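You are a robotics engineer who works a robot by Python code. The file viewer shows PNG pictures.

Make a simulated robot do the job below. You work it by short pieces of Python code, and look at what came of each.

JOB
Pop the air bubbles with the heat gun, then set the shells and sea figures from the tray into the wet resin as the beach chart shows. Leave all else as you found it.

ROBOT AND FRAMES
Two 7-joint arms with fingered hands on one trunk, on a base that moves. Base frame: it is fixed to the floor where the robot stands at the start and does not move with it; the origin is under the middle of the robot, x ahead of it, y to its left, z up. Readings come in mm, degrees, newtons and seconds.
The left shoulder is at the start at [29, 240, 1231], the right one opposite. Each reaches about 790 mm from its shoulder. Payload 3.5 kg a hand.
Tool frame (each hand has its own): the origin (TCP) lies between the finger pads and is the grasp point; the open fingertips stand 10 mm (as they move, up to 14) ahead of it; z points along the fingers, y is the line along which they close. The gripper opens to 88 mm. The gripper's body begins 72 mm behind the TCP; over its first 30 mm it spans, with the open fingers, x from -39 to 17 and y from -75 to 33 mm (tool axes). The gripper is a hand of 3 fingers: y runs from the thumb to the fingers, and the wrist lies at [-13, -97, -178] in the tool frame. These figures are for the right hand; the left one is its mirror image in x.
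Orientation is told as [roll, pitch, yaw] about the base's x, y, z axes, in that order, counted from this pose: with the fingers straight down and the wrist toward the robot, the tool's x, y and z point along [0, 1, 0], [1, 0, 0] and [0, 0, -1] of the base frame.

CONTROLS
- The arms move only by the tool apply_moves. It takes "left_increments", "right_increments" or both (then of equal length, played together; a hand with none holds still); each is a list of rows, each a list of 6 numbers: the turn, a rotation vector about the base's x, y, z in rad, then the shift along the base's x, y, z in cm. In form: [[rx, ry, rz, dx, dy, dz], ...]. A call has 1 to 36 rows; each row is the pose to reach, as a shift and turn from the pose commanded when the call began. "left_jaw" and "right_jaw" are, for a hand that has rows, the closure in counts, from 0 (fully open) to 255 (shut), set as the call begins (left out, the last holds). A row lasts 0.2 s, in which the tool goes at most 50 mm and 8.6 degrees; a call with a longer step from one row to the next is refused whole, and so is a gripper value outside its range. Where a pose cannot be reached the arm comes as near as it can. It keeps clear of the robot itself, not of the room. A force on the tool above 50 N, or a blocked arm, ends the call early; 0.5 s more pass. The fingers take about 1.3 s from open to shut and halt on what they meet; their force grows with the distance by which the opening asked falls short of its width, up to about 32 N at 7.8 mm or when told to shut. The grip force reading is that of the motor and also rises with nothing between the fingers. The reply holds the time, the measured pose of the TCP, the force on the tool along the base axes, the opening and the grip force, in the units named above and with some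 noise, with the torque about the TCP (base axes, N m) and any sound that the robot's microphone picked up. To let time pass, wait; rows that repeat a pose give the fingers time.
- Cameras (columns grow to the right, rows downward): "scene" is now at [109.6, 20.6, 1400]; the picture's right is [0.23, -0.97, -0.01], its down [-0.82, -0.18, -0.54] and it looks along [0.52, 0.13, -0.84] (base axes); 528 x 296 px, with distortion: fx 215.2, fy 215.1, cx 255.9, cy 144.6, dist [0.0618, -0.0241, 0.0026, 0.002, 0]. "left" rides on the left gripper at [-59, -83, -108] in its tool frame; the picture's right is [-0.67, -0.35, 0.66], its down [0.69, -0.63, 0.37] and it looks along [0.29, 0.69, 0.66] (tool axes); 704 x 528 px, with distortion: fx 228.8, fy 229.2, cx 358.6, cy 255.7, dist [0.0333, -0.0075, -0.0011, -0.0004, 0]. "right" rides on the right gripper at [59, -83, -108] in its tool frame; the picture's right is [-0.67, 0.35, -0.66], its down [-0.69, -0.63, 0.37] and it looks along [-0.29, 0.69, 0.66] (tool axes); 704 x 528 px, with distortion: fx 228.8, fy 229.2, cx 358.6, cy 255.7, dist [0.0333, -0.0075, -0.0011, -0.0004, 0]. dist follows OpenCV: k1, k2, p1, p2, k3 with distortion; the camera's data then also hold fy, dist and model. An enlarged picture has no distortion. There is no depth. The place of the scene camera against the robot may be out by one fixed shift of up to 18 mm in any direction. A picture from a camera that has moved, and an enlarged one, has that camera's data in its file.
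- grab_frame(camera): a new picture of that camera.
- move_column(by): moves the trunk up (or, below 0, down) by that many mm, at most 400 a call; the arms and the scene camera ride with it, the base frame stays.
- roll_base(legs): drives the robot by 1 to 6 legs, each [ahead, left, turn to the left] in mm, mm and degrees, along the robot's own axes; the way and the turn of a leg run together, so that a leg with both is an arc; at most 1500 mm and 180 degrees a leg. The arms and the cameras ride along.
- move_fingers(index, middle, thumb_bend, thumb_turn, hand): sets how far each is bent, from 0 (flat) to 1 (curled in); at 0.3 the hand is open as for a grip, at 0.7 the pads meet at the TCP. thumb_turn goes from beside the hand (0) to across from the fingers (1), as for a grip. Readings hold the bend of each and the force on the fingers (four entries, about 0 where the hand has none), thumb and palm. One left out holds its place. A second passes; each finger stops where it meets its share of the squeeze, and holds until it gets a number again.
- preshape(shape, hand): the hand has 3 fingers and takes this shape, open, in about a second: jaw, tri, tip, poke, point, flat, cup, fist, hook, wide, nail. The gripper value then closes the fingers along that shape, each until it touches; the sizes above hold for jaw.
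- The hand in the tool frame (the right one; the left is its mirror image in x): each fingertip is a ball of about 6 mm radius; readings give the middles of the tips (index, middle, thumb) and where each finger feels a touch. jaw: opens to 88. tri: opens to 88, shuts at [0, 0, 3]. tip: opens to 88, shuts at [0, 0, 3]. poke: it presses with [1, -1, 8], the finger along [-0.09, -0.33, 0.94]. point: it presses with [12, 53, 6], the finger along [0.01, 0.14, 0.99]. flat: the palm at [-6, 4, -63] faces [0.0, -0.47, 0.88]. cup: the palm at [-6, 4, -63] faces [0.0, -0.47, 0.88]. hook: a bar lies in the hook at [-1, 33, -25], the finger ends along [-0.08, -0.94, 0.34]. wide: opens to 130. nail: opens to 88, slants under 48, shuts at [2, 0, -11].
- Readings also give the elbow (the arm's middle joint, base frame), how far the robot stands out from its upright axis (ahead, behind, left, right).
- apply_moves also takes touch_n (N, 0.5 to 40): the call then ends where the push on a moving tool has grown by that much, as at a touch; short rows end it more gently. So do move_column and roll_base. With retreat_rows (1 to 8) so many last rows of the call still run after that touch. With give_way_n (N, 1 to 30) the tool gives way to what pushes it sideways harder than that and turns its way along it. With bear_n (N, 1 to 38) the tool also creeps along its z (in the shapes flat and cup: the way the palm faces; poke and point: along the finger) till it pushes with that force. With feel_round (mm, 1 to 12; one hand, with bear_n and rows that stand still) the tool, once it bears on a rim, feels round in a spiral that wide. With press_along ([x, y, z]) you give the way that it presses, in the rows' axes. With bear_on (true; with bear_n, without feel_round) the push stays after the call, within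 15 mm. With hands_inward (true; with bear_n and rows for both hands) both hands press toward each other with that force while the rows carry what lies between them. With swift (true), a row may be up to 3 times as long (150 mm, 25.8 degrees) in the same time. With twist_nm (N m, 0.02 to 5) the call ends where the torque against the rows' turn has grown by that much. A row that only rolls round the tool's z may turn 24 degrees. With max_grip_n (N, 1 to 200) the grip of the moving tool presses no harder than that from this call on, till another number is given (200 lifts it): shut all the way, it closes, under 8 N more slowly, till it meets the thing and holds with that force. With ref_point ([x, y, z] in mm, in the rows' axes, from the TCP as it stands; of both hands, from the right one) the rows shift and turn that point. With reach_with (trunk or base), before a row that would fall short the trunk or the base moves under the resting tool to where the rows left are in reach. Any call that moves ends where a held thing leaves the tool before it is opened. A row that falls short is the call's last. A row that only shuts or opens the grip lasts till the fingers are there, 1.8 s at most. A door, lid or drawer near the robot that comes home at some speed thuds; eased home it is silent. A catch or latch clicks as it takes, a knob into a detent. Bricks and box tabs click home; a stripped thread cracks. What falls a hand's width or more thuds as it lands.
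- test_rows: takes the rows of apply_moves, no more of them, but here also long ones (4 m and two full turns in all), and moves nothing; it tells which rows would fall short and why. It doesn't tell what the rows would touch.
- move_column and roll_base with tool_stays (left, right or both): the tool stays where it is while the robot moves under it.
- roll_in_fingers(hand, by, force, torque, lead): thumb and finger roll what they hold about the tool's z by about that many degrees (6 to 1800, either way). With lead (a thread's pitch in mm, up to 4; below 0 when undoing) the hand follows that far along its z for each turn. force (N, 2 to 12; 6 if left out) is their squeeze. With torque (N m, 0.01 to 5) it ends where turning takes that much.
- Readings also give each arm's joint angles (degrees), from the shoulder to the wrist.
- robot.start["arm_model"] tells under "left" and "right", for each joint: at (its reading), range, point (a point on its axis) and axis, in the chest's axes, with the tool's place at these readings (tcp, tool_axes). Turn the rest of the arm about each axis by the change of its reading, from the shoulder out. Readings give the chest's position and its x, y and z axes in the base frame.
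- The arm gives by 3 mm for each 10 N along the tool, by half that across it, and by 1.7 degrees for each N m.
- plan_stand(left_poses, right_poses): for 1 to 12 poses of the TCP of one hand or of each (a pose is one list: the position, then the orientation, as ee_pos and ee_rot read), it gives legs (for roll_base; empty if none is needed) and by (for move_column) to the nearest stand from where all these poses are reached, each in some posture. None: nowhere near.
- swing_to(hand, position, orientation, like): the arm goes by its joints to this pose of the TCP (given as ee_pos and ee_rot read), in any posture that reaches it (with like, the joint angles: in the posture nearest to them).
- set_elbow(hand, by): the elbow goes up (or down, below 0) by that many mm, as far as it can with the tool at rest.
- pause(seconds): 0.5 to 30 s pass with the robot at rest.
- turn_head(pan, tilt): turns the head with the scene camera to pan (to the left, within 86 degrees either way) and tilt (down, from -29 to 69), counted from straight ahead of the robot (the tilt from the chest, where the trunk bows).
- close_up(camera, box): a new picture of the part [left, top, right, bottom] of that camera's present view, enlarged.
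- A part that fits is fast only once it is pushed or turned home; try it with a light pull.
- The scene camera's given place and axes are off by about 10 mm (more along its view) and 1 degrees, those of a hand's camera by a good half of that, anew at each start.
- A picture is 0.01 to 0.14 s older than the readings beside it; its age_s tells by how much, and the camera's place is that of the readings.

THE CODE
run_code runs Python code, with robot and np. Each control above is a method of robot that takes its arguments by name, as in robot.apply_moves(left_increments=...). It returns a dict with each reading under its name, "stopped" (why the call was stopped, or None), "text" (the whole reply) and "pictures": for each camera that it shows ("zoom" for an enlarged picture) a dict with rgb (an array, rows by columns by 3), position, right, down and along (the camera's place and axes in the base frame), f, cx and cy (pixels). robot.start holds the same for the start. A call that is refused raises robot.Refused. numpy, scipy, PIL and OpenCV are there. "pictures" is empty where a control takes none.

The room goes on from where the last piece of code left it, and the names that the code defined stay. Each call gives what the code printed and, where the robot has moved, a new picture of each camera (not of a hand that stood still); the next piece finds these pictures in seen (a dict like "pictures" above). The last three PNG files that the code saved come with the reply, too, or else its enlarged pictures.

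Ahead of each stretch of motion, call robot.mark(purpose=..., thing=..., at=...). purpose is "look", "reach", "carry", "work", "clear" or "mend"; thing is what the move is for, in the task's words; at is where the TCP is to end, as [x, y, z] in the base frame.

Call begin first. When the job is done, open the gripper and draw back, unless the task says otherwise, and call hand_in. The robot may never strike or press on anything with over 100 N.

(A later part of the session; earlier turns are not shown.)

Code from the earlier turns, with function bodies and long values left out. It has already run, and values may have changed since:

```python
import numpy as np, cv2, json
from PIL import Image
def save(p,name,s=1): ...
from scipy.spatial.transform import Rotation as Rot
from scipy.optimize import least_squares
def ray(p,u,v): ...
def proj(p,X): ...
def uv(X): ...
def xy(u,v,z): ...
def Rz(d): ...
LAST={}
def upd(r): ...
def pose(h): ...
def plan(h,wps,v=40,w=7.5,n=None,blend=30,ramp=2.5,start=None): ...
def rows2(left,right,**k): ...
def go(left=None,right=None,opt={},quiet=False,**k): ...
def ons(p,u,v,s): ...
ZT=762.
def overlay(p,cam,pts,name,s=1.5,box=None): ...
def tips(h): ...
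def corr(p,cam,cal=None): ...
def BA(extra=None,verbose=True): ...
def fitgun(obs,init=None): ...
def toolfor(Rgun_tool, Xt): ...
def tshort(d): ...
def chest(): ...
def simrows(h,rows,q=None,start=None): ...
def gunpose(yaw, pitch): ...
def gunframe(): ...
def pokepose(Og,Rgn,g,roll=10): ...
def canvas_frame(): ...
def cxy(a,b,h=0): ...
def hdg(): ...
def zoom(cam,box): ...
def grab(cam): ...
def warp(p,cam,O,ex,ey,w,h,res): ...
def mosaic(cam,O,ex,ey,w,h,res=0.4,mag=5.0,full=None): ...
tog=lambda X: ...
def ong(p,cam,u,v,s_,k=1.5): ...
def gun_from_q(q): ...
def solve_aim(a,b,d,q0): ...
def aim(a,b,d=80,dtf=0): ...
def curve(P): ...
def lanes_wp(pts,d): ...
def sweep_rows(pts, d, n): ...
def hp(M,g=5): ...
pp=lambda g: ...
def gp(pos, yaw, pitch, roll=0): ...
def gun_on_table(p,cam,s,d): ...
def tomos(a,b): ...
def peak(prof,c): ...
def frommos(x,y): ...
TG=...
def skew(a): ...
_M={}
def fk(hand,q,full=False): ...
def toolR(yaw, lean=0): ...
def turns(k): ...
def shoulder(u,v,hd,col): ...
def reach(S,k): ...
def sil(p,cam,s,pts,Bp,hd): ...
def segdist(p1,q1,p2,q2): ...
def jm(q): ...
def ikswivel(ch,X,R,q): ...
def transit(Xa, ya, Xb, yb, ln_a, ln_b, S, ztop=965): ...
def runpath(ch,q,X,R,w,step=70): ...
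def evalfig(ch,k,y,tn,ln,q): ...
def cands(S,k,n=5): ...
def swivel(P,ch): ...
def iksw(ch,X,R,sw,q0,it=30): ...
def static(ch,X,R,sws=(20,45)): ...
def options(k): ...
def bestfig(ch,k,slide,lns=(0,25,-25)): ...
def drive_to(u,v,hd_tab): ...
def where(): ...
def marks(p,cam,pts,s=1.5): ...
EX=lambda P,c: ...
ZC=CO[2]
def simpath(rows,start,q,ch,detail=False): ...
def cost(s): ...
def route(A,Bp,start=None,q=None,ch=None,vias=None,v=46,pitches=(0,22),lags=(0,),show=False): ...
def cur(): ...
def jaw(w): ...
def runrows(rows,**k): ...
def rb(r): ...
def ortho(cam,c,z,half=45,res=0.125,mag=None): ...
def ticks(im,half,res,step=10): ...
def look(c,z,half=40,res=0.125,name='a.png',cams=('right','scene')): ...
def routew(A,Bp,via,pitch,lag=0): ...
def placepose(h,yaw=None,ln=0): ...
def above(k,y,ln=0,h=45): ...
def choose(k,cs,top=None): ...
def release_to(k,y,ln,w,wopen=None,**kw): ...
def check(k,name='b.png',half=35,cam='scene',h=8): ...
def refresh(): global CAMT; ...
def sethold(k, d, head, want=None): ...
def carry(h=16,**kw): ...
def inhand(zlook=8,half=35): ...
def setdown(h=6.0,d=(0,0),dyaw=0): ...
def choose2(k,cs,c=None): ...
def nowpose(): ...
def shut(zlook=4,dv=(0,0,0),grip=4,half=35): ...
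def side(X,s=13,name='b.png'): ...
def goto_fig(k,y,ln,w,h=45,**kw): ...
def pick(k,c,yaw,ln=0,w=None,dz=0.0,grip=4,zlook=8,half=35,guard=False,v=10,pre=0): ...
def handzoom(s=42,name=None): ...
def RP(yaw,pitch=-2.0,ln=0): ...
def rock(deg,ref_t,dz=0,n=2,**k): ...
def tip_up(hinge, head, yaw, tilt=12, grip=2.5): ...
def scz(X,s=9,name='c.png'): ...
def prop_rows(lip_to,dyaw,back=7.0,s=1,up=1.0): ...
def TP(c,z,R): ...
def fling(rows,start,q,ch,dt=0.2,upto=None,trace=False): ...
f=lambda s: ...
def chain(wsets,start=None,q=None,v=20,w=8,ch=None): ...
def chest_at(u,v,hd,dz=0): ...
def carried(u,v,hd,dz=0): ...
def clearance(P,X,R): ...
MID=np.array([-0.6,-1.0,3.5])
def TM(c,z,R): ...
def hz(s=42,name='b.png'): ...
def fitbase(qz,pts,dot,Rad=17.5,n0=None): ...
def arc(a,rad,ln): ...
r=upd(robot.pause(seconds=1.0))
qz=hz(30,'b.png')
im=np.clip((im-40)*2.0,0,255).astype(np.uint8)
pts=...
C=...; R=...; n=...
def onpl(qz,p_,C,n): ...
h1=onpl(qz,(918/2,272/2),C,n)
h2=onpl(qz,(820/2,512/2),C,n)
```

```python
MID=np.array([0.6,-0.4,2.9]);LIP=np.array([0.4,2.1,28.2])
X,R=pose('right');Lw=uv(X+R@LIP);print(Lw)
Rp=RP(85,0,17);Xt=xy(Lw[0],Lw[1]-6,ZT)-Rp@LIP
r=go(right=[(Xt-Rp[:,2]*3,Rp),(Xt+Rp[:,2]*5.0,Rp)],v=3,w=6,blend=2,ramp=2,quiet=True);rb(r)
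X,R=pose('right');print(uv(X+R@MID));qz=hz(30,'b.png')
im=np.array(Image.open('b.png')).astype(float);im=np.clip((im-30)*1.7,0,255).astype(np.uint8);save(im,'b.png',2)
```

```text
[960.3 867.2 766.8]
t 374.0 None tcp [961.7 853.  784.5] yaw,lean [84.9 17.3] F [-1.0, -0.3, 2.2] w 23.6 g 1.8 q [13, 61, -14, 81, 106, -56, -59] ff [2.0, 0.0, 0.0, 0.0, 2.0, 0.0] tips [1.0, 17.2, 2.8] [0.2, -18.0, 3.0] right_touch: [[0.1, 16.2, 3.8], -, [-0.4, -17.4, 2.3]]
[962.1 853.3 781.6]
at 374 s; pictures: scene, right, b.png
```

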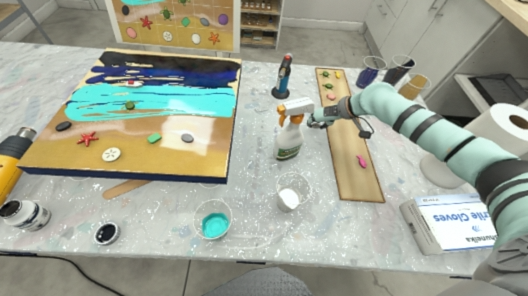

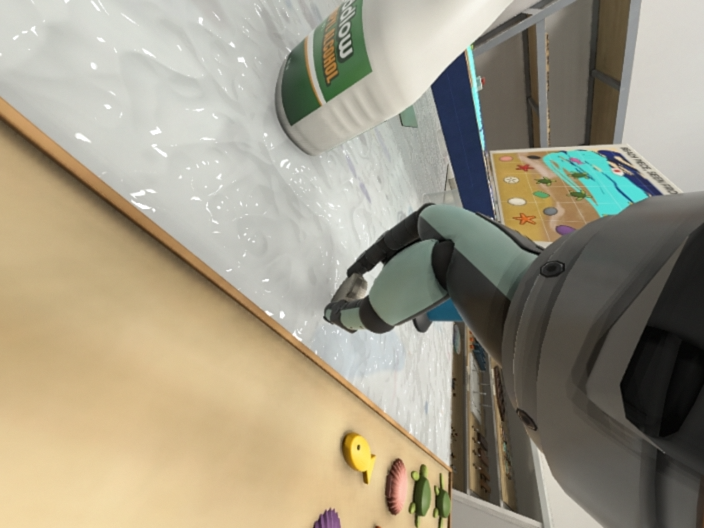

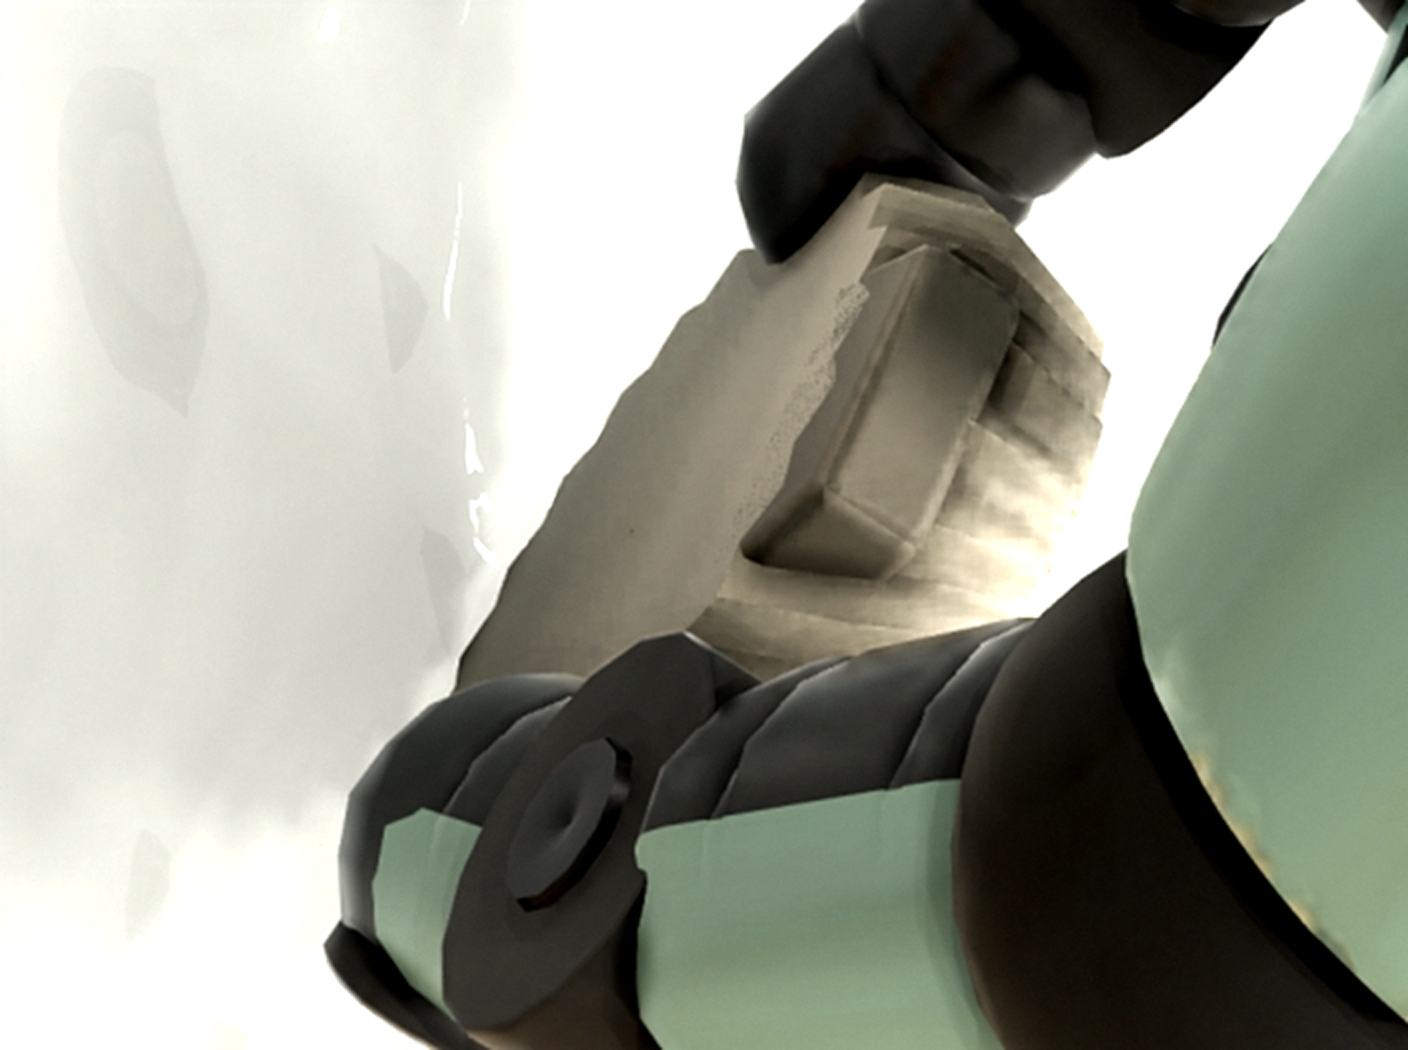

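```python
pts=np.array([(458,660),(507,570),(565,478),(622,395),(682,317),(741,253),(867,174),(886,183),(885,228),(870,293)],float)/2
for Rad in(17.5,17.9):
    C,n,e=fitbase(qz,pts,(633/2,531/2),Rad=Rad,n0=(.9,0,.3));X,R=pose('right');print(uv(C),np.round(uv(n),3).tolist(),np.round(R.T@n,3).tolist(),R.T@(C-X),e)
    print('roll',np.degrees(np.arccos(n[2])))
    for t in tips('right'): print((t-C)@n, np.linalg.norm(t-C))
    dn=np.array([0,0,-1.]);dn-=n*(dn@n);dn/=np.linalg.norm(dn);print('low',uv(C+dn*17.5),'pinch',uv(X+R@MID))
```

```text
[961.6 854.9 775.1] [-0.02, -0.88, -0.475] [0.979, -0.06, 0.192] [1.  0.2 9.5] [ 0.1  0.1 -0.1 -0.   0.1 -0.1 -0.1  0.2 -0.1 -0.1 -0. ]
roll 118.36673803415951
-2.3173665680828464 18.275098415792375
-17.84052592279828 53.612829022338
-0.9532086714982497 19.35886919310158
low [961.8 863.2 759.7] pinch [962.1 853.3 781.6]
[959.7 857.2 772.7] [-0.02, -0.88, -0.475] [0.979, -0.06, 0.192] [-0.3  2.3 12.4] [ 0.1  0.1 -0.1 -0.   0.1 -0.1 -0.1  0.2 -0.1 -0.1  0. ]
roll 118.36673819918978
-1.4664686730799512 17.745387522305233
-16.989628177491188 56.44685142822665
-0.10231081743128567 22.417177511391966
low [959.8 865.5 757.3] pinch [962.1 853.3 781.6]
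at 374 s; pictures: none, as the robot has not moved
```

```python
CT=np.array([1.9,-1.1,7.6]);NT=np.array([0.979,-0.06,0.192]);ET=np.array([-0.19,0.1,0.977]);ET/=np.linalg.norm(ET);LIP=CT+17.2*ET
def wplace(ln,hlip,yaw=82,pitch=0):
    R=RP(yaw,pitch,ln);e=R@ET;eh=e*[1,1,0];eh/=np.linalg.norm(eh)
    L=cxy(*TG['white'][:2],hlip)+eh*18.6
    return L-R@LIP,R
for ln in(55,62,68):
    Xp,Rp=wplace(ln,3);print(ln,uv(Xp),np.round(uv(Rp@NT),2).tolist(),np.round(uv(Rp@ET),2).tolist(),[uv(Xp+Rp@np.array(t)) for t in([1,17.2,2.8],[.2,-18,3])])
    X,R=pose('right')
    ws=[(X+[0,0,25],R),TM((990,810),860,RP(82,0,20)),TM((1005,715),905,RP(80,0,22)),TM((950,655),925,RP(80,0,25)),TM((760,640),925,RP(82,0,42)),(Xp+xy(30,0,30),RP(82,0,ln-3)),(Xp+[0,0,14],Rp)]
    rows=plan('right',ws,v=22,w=4,blend=50,ramp=4);s=simpath(rows,pose('right'),np.array(LAST['right_joint angles']),chest());print(f(s),s['q'].round())
    print(np.array([o[0] for o in simrows('right',rows)])[::3].round())
```

```text
55 [547.  636.4 885.8] [0.0, -0.41, -0.91] [0.03, 0.91, -0.4] [array([530.2, 640.5, 883.4]), array([565.2, 636.2, 884. ])]
{'err': 210.4, 'cl': (30, 'cam', 'cupT'), 'jm': (3, 1), 'dq': 34, 'sw': 123, 'j6': 26, 'n': 35} [-63. 144.  56. 138.   9. -43.  80.]
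[[ 14.  61. -14.  82. 105. -56. -59.]
 [  7.  68. -11.  92. 105. -54. -52.]
 [ -9.  77.   0. 107. 102. -47. -44.]
 [-31.  80.  17. 122.  95. -41. -36.]
 [-40.  76.  24. 137.  79. -44. -18.]
 [-63. 107.  35. 141.  25. -27.  41.]
 [-63. 133.  35. 141.   9. -45.  81.]
 [-63. 144.  43. 141.  20. -55.  84.]
 [-63. 144.  50. 141.  23. -53.  79.]
 [-63. 144.  55. 140.  23. -49.  75.]
 [-63. 144.  56. 139.  13. -46.  80.]
 [-63. 144.  56. 138.   9. -43.  80.]]
62 [546.9 635.  883.2] [0.02, -0.3, -0.95] [0.03, 0.96, -0.29] [array([530.2, 639.3, 881. ]), array([565.1, 635. , 881.6])]
{'err': 219.2, 'cl': (16, 'cam', 'cupT'), 'jm': (3, 1), 'dq': 34, 'sw': 123, 'j6': 26, 'n': 35} [-63. 144.  56. 138.   8. -43.  75.]
[[ 14.  61. -14.  82. 105. -56. -59.]
 [  7.  68. -11.  92. 105. -54. -52.]
 [ -9.  77.   0. 107. 102. -47. -44.]
 [-31.  80.  17. 122.  95. -41. -36.]
 [-40.  76.  24. 137.  79. -44. -18.]
 [-63. 107.  35. 141.  25. -27.  41.]
 [-63. 133.  35. 141.   9. -45.  81.]
 [-63. 144.  43. 141.  20. -55.  84.]
 [-63. 144.  50. 141.  22. -53.  79.]
 [-63. 144.  54. 140.  21. -51.  75.]
 [-63. 144.  55. 140.  11. -47.  78.]
 [-63. 144.  56. 138.   9. -44.  75.]]
68 [546.8 634.  880.8] [0.03, -0.2, -0.98] [0.04, 0.98, -0.19] [array([530.1, 638.6, 878.9]), array([565. , 634.2, 879.5])]
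{'err': 227.1, 'cl': (4, 'cam', 'cupT'), 'jm': (3, 1), 'dq': 34, 'sw': 124, 'j6': 26, 'n': 35} [-63. 144.  55. 139.   5. -45.  73.]
[[ 14.  61. -14.  82. 105. -56. -59.]
 [  7.  68. -11.  92. 105. -54. -52.]
 [ -9.  77.   0. 107. 102. -46. -44.]
 [-31.  80.  17. 122.  95. -41. -36.]
 [-40.  76.  24. 137.  79. -44. -18.]
 [-63. 107.  35. 141.  25. -27.  41.]
 [-63. 133.  35. 141.   9. -45.  81.]
 [-63. 144.  43. 141.  20. -55.  84.]
 [-63. 144.  49. 141.  22. -54.  79.]
 [-63. 144.  53. 141.  20. -53.  75.]
 [-63. 144.  54. 140.   9. -50.  76.]
 [-63. 144.  55. 139.   6. -46.  73.]]
at 374 s; pictures: none, as the robot has not moved
```

```python
print(LAST['trunk travel left (down, up)'],uv(chest()[0]),uv(chest()[0]+chest()[1]@_M['right'][1][1]))
q0=np.array(LAST['right_joint angles'])
for ln in(45,55,62):
  for ytr,ltr in((82,5),(60,10),(82,20)):
    Xp,Rp=wplace(ln,3);X,R=pose('right')
    ws=[(X+[0,0,25],R),TM((975,880),880,RP(82,0,12)),TM((920,900),950,RP(ytr,0,ltr)),TM((800,895),965,RP(ytr,0,ltr)),TM((660,810),945,RP(ytr,0,ltr+10)),(Xp+xy(20,40,35),RP(82,0,ln-10)),(Xp+[0,0,14],Rp)]
    rows=plan('right',ws,v=22,w=4,blend=50,ramp=4);s=simpath(rows,pose('right'),q0,chest());print(ln,ytr,ltr,f(s),s['q'].round())
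for st in[(776,231,26.6),(618,225,20),(520,225,10),(520,225,25),(450,225,0)]:
    print(st,[static(chest_at(*st),*wplace(ln,3),sws=(10,25,45,60)) for ln in(45,55,62)])
```

```text
[-251.0, 203.0] [ 778.9  231.3 1175.8] [ 973.8  377.8 1172.8]
45 82 5 {'err': 0.3, 'cl': (46, 'cam', 'sprayhead'), 'jm': (33, 4), 'dq': 5, 'sw': 59, 'j6': 56, 'n': 35} [  57.   20.  -66.  109.   34. -105.   49.]
45 60 10 {'err': 0.3, 'cl': (50, 'cam', 'sprayhead'), 'jm': (33, 4), 'dq': 9, 'sw': 63, 'j6': 56, 'n': 35} [  59.   21.  -69.  109.   36. -105.   52.]
45 82 20 {'err': 0.3, 'cl': (21, 'cam', 'sprayhead'), 'jm': (33, 4), 'dq': 5, 'sw': 53, 'j6': 56, 'n': 35} [  52.   18.  -62.  109.   31. -105.   43.]
55 82 5 {'err': 0.3, 'cl': (35, 'cam', 'cupT'), 'jm': (32, 4), 'dq': 7, 'sw': 58, 'j6': 56, 'n': 35} [  55.   17.  -70.  108.   24. -108.   47.]
55 60 10 {'err': 0.3, 'cl': (35, 'cam', 'cupT'), 'jm': (32, 4), 'dq': 9, 'sw': 64, 'j6': 56, 'n': 36} [  59.   19.  -74.  108.   27. -110.   52.]
55 82 20 {'err': 0.3, 'cl': (21, 'cam', 'sprayhead'), 'jm': (31, 4), 'dq': 5, 'sw': 52, 'j6': 56, 'n': 35} [  50.   15.  -66.  108.   19. -107.   41.]
62 82 5 {'err': 0.3, 'cl': (23, 'cam', 'cupT'), 'jm': (31, 4), 'dq': 7, 'sw': 57, 'j6': 56, 'n': 36} [  53.   16.  -73.  106.   16. -110.   46.]
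62 60 10 {'err': 0.3, 'cl': (23, 'cam', 'cupT'), 'jm': (32, 4), 'dq': 9, 'sw': 64, 'j6': 56, 'n': 37} [  58.   17.  -77.  106.   21. -112.   52.]
62 82 20 {'err': 0.3, 'cl': (22, 'cam', 'sprayhead'), 'jm': (31, 4), 'dq': 5, 'sw': 51, 'j6': 56, 'n': 35} [  49.   14.  -69.  106.   12. -107.   40.]
Traceback (most recent call last):
  File "code205", line 9, in <module>
    print(st,[static(chest_at(*st),*wplace(ln,3),sws=(10,25,45,60)) for ln in(45,55,62)])
              ~~~~~~^^^^^^^^^^^^^^^^^^^^^^^^^^^^^^^^^^^^^^^^^^^^^^^
  File "code73", line 21, in static
    q,e,P=iksw(ch,X,R,sw,[35,15,-15,95,50,-100,50]);c=clearance(P,X,R);m=jm(q)
          ~~~~^^^^^^^^^^^^^^^^^^^^^^^^^^^^^^^^^^^^^
  File "code73", line 10, in iksw
    e=np.r_[Xc-x,200*rv(Rc@Rr.T),.5*rad*(np.radians(sw)-ang)]
                     ~~^^^^^^^^^
TypeError: 'numpy.ndarray' object is not callable
at 374 s; pictures: none, as the robot has not moved
```

```python
rv=lambda M:Rot.from_matrix(M).as_rotvec()
Xp,Rp=wplace(58,3);X,R=pose('right')
ws=[(X+[0,0,25],R),TM((972,880),870,RP(82,0,12)),TM((920,900),935,RP(82,0,6)),TM((800,895),950,RP(82,0,6)),TM((660,810),935,RP(82,0,17)),(Xp+xy(20,40,33),RP(82,0,48)),(Xp+[0,0,11],Rp)]
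rows=plan('right',ws,v=21.5,w=4,blend=50,ramp=4);s=simpath(rows,pose('right'),q0,chest());print(f(s),s['q'].round())
assert s['cl'][0]>20 and s['err']<1 and len(rows)<=36
robot.mark(purpose='carry',thing='white shell',at=[float(x) for x in Xp])
r=runrows(rows);rb(r)
qz=hz(30,'b.png');im=np.array(Image.open('b.png')).astype(float);im=np.clip((im-20)*1.4,0,255).astype(np.uint8);save(im,'b.png',2)
X,R=pose('right');print(uv(X+R@LIP),uv(X+R@CT));side(X,22,'c.png');pass
```

```text
{'err': 0.2, 'cl': (28, 'cam', 'cupT'), 'jm': (32, 4), 'dq': 6, 'sw': 56, 'j6': 56, 'n': 35} [  53.   16.  -71.  106.   19. -108.   45.]
t 380.6 stopped in row 32 (right hand): the held thing left the tool; the commanded pose is now the measured one tcp [577.1 689.6 915.6] yaw,lean [81.9 45. ] F [-0.7, -0.1, 0.5] w 12.7 g 0.0 q [53, 27, -59, 112, 34, -99, 39] ff [0.0, 0.1, 0.1, 0.0, 0.0, 0.1] tips [1.0, 11.4, 2.9] [-0.1, -12.5, 1.2]
[579.1 707.8 899.3] [578.8 693.5 908.9]
at 381 s; pictures: scene, right, b.png, c.png
```

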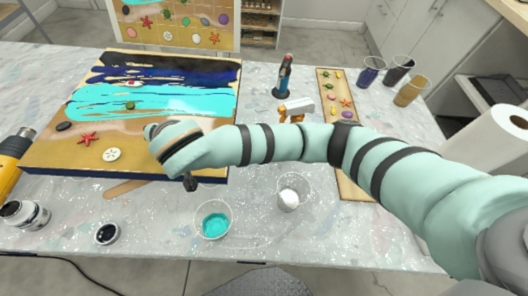

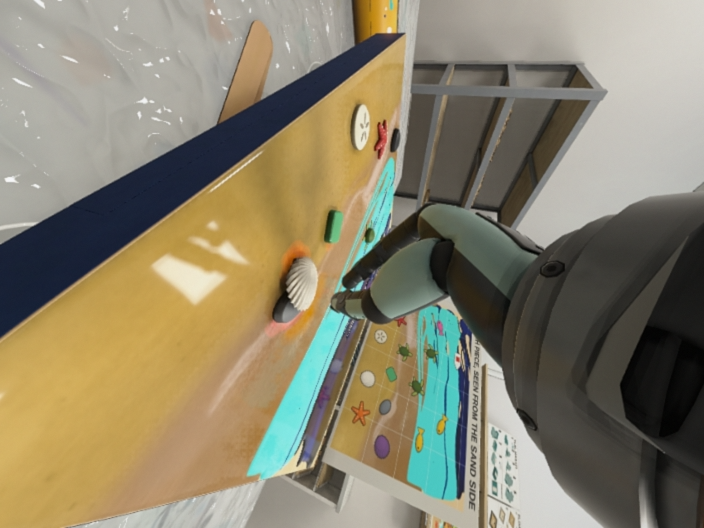

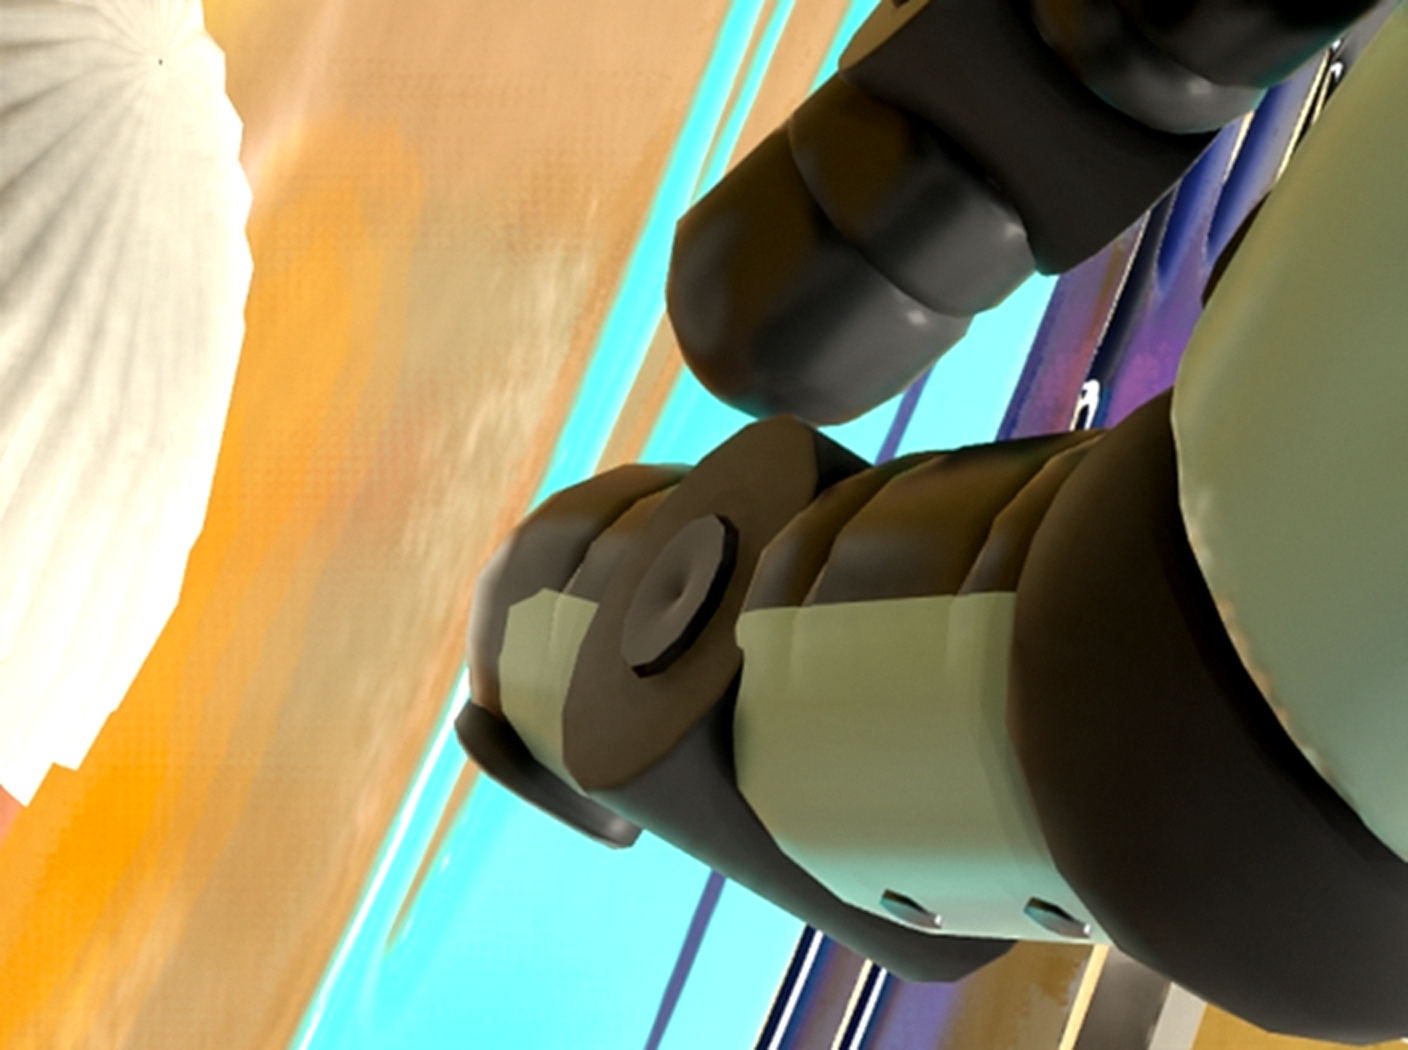

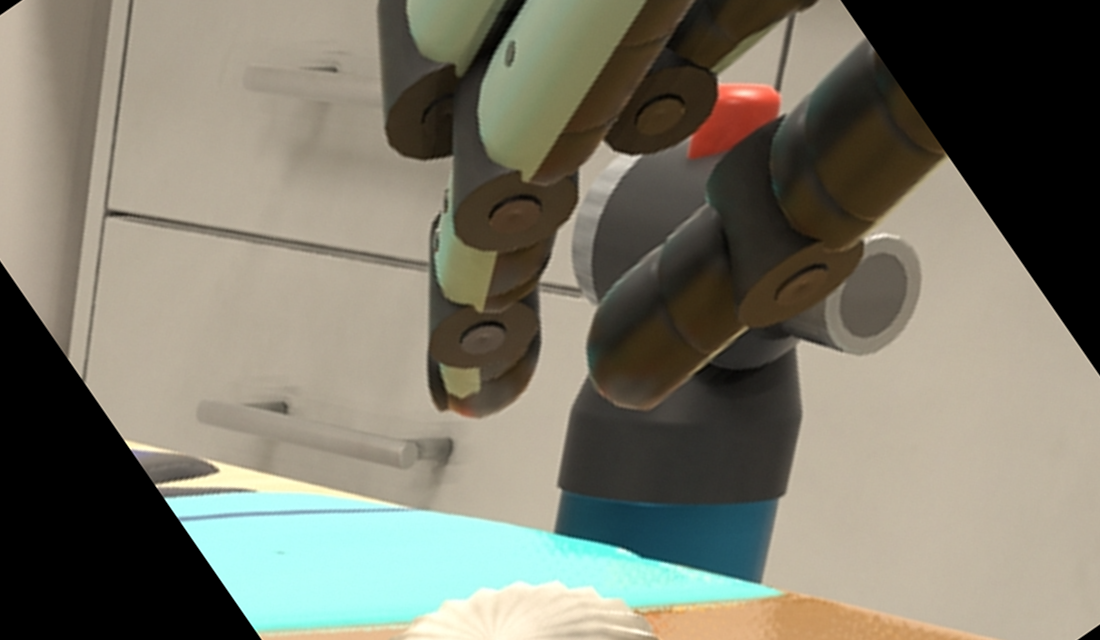

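```python
c=(578,700)
look(c,ZC+8,half=45,res=0.14)
U=proj(corr(grab('right'),'right'),xy(578,700,ZC+8))[0];s=42
pz=zoom('right',[U[0]-s*1.33,U[1]-s,U[0]+s*1.33,U[1]+s]);save(pz,'b.png',2);qz=corr(pz,'right')
side(xy(578,700,ZC+8),20,'c.png');print(uv(pz['position']),uv(grab('left')['position']))
```

```text
[640.8 558.6 948.8] [183.1 137.5 970.7]
at 381 s; pictures: a.png, b.png, c.png
```

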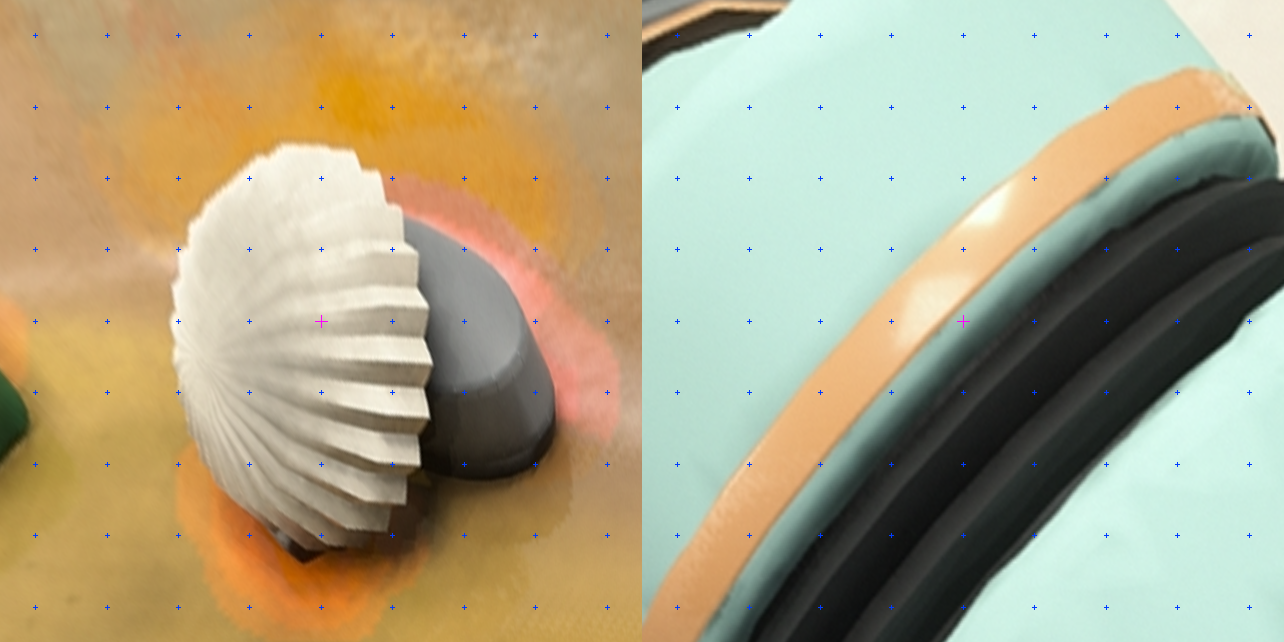

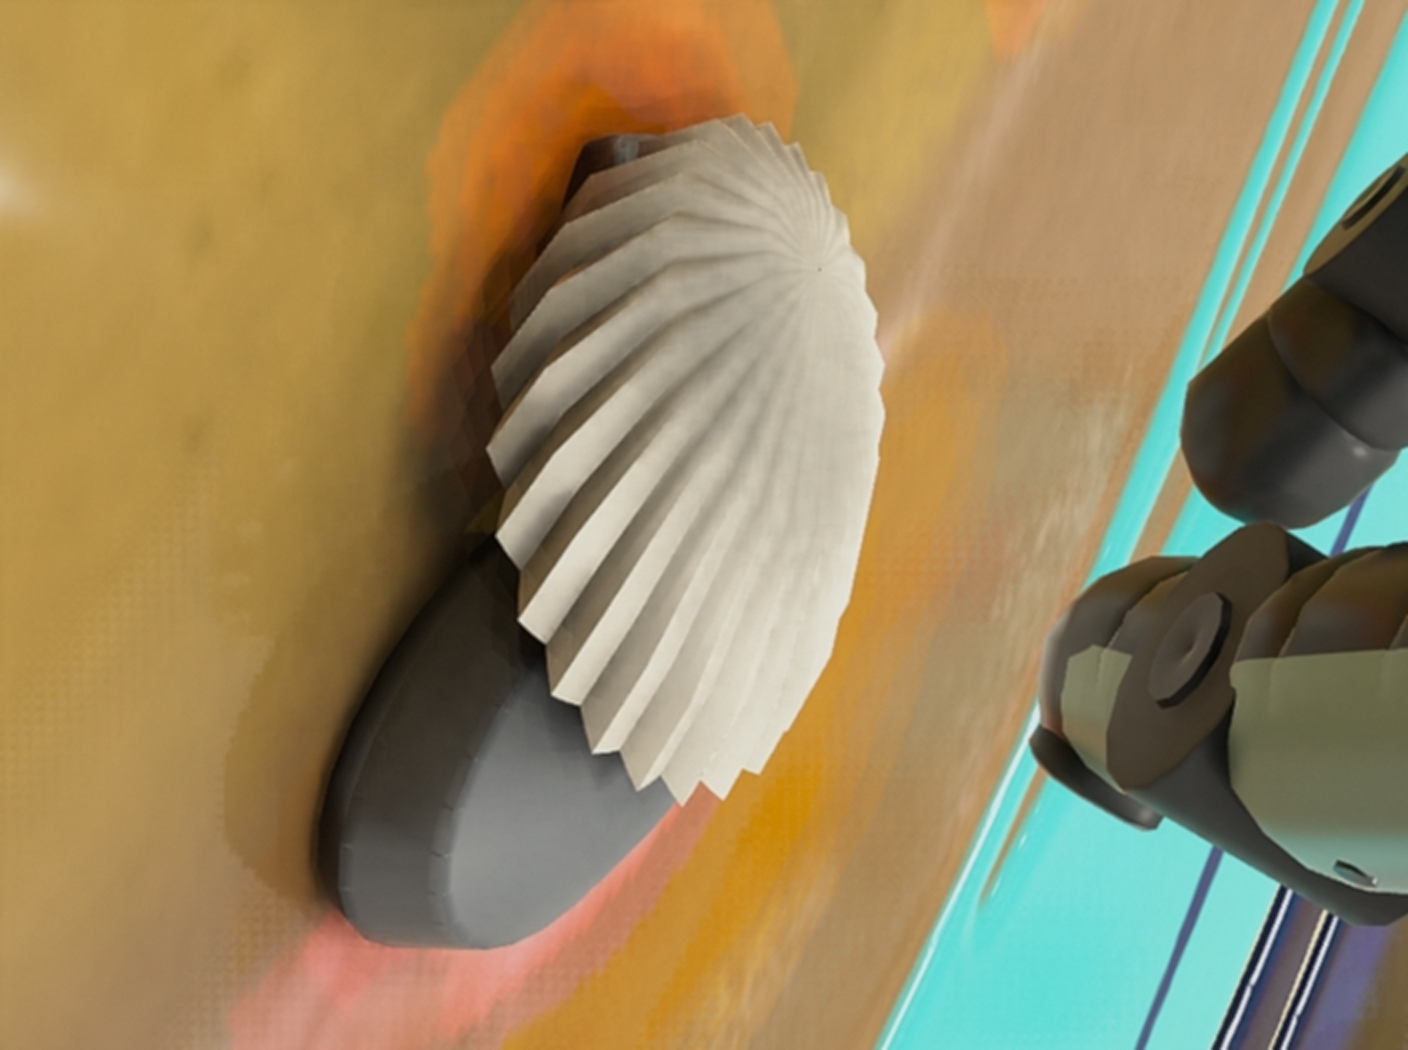

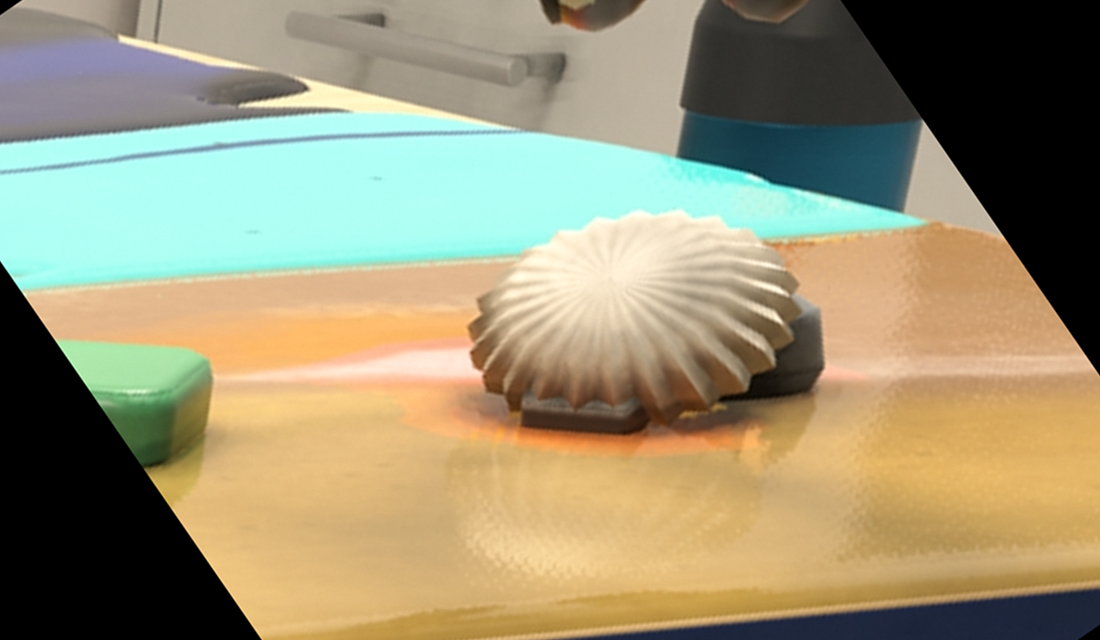

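```python
tp=np.array([(486,448),(496,538),(518,622),(552,694),(593,753),(638,790),(682,806),(723,800),(760,773)],float)/2
def fitring(qz,tp,x0,Rad=17.3,step=15,zc=None):
    def model(x):
        Rm=Rot.from_rotvec(x[3:6]).as_matrix();a=np.radians(np.arange(len(tp))*step)
        return x[:3]+(np.c_[np.cos(a),np.sin(a),0*a]*Rad)@Rm.T,Rm
    s_=least_squares(lambda x:(proj(qz,model(x)[0])-tp).ravel(),x0);return s_.x[:3],model(s_.x)[1],np.round(np.abs(s_.fun).max(),2)
for step in(15,360/22,360/26):
  for Rad in(17.3,):
    R0_=Rz(13.1-90+50)@Rot.from_euler('y',-25,degrees=True).as_matrix()@Rz(-110)
    C,Rm,e=fitring(qz,tp,np.r_[xy(575,690,ZC+9),Rot.from_matrix(R0_).as_rotvec()],Rad,step);n=Rm[:,2]
    up=np.array([0,0,1.]);up-=n*(up@n);up/=np.linalg.norm(up)
    print(step,uv(C),np.round(uv(n),3).tolist(),'tilt',np.degrees(np.arccos(n[2])).round(1),'updir',np.degrees(np.arctan2(*uv(up)[1::-1])).round(1),e,'hinge',uv(C-21.3*up),'angle of up in ring',np.degrees(np.arctan2(up@Rm[:,1],up@Rm[:,0])).round(1))
    o,r_=ray(qz,819/2,270/2);A=o+r_*((C+n*12-o)@n)/(r_@n);print('  apex',uv(A),Rm.T@(A-C),np.degrees(np.arctan2(*uv(C+n*12-A)[1::-1])).round(1))
check('grey','a.png',cam='right',h=6);print(uv(cxy(*TG['grey'][:2])))
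```

```text
15 [582.9 688.1 881.2] [-0.338, -0.285, 0.897] tilt 26.2 updir 40.2 0.82 hinge [568.3 675.8 871.7] angle of up in ring 104.6
  apex [571.3 678.6 887.1] [  2.5 -10.5  12. ] 38.8
16.363636363636363 [577.9 703.4 873.1] [-0.382, -0.312, 0.87] tilt 29.5 updir 39.2 2.09 hinge [563.5 691.7 862.6] angle of up in ring 111.6
  apex [559.8 697.3 876.8] [ -1.2 -15.2  12. ] 10.0
13.846153846153847 [587.5 674.3 888.5] [-0.299, -0.256, 0.919] tilt 23.2 updir 40.6 1.01 hinge [572.7 661.6 880.1] angle of up in ring 98.3
  apex [581.3 662.4 896.1] [ 6.2 -7.7 12. ] 73.4
[588.3 700.7 870. ]
at 381 s; pictures: a.png
```

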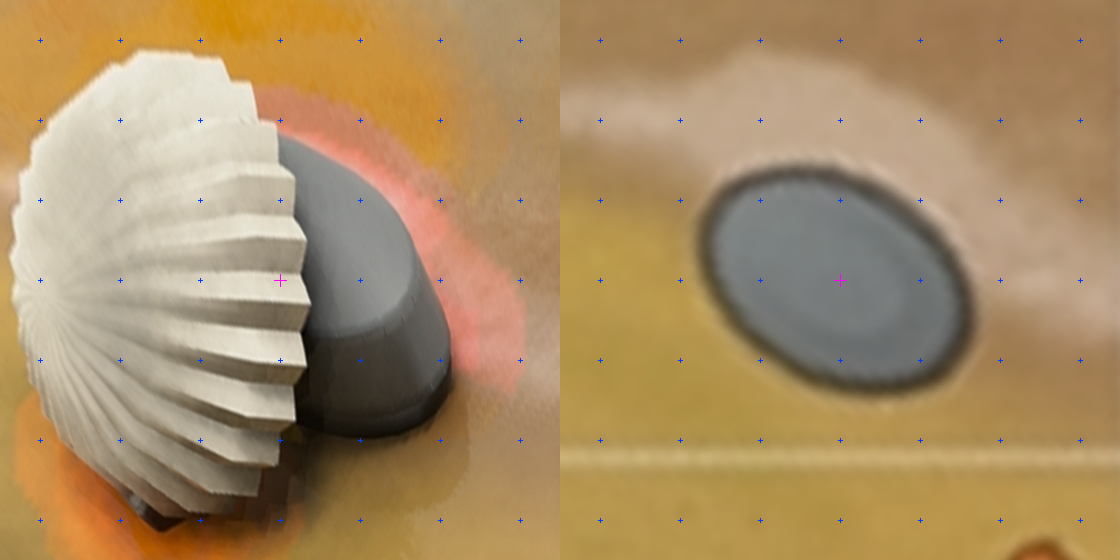

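```python
MID=np.array([0,-.4,3.0]);Rk=RP(40,0,24);Pk=np.array([580.1,689.0,881.2])
Xk=xy(*Pk)-Rk@MID
ws=[(Xk-Rk[:,2]*26+[0,0,6],RP(50,0,28)),(Xk-Rk[:,2]*15,Rk)]
chain([('in',ws),('down',[(Xk,Rk)]),('place',[(Xk+[0,0,12],Rk),TM((549,637),890,RP(88,0,8)),TM((549,637),879,RP(88,0,8))])],v=8,w=7)
robot.mark(purpose='mend',thing='white shell',at=[float(x) for x in Xk])
r=go(right=ws,v=8,w=7,blend=10,opt=dict(right_jaw=jaw(44),max_grip_n=3),quiet=True);rb(r)
print([uv(t).round(1) for t in tips('right')])
look(Pk[:2],Pk[2],half=40);side(xy(*Pk),20,'c.png');qz=hz(50)
```

```text
in {'err': 0.2, 'cl': (19, 'upper', 'cup'), 'jm': (27, 2), 'dq': 6, 'sw': 30, 'j6': 101, 'n': 9} [  46.    4.  -40.   96.   36. -129.   72.]
   down {'err': 0.0, 'cl': (16, 'upper', 'cup'), 'jm': (28, 2), 'dq': 1, 'sw': 32, 'j6': 126, 'n': 4} [  45.    6.  -41.   96.   35. -126.   72.]
   place {'err': 0.1, 'cl': (16, 'upper', 'cup'), 'jm': (29, 2), 'dq': 7, 'sw': 41, 'j6': 91, 'n': 12} [ 46.  19. -40. 102.  64. -91.  25.]
t 383.3 None tcp [573.1 684.3 897.7] yaw,lean [39.9 24.4] F [-0.7, -0.5, 0.2] w 41.9 g 0.0 q [46, 4, -40, 97, 36, -130, 72] ff [0.0, 0.0, 0.1, 0.0, 0.0, 0.0] tips [0.4, 27.0, 2.9] [0.3, -28.1, 2.8]
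[array([556.4, 705.6, 894.8]), array([567.3, 676.1, 936.8]), array([591.8, 663.3, 895.1])]
at 383 s; pictures: scene, right, a.png, c.png, b.png
```

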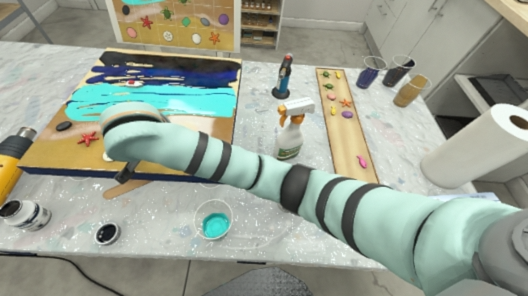

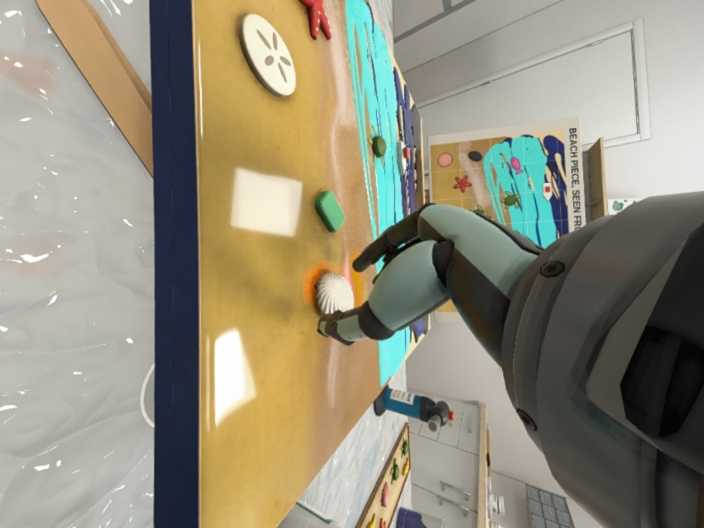

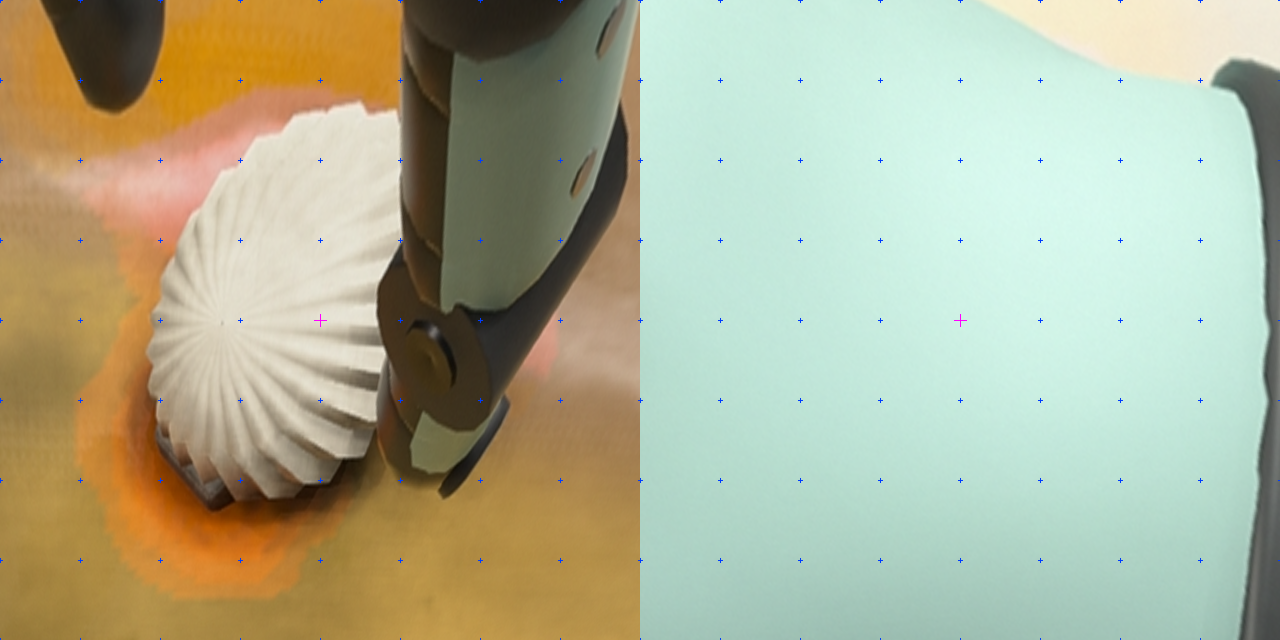

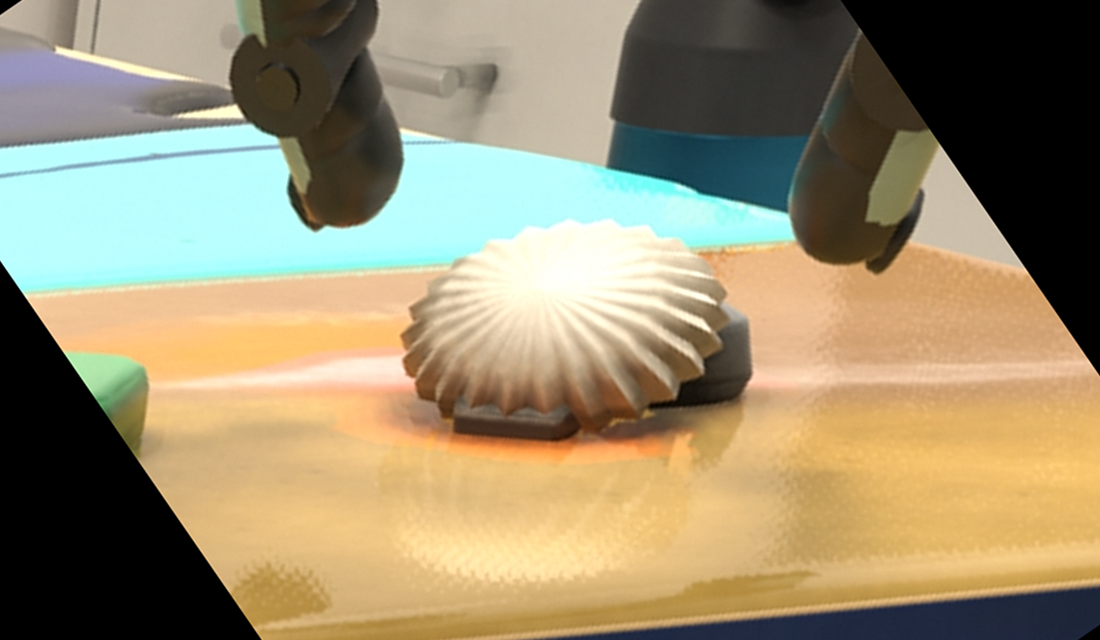

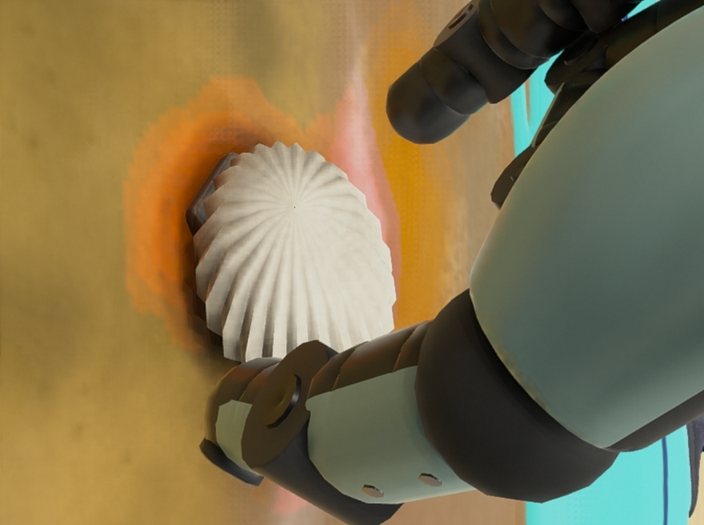

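```python
o1=xy(640.8,558.6,948.8);d1=xy(571.3,678.6,887.1)-o1;d1/=np.linalg.norm(d1)
o2,d2=ray(qz,295,206)
def cross(rs):
    A=sum(np.eye(3)-np.outer(d,d) for o,d in rs);b=sum((np.eye(3)-np.outer(d,d))@o for o,d in rs);P=np.linalg.solve(A,b)
    return P,[round(float(np.linalg.norm(np.cross(P-o,d))),2) for o,d in rs]
P,e=cross([(o1,d1),(o2,d2)]);print(uv(P),e,uv(o2),np.linalg.norm(P-o1)/np.linalg.norm(xy(571.3,678.6,887.1)-o1))
print('elbow',uv(LAST['right_elbow']))
U=proj(corr(grab('left'),'left'),xy(*Pk))[0];s=20;pl=zoom('left',[U[0]-s*1.33,U[1]-s,U[0]+s*1.33,U[1]+s]);ql=corr(pl,'left')
im=cv2.resize(pl['rgb'],None,fx=2,fy=2,interpolation=cv2.INTER_CUBIC)
for t,col in[(tips('right')[0],(255,0,0)),(tips('right')[2],(255,0,0)),(P,(0,0,255)),(xy(*Pk),(0,255,0))]:
    W=proj(ql,t)[0]*2+.5;cv2.drawMarker(im,(int(W[0]),int(W[1])),col,cv2.MARKER_CROSS,15,1)
save(im,'a.png')
```

```text
[567.5 685.2 883.7] [0.01, 0.01] [553.9 547.4 980.2] 1.0552458398144382
elbow [853.2 552.5 950.2]
at 383 s; pictures: a.png
```

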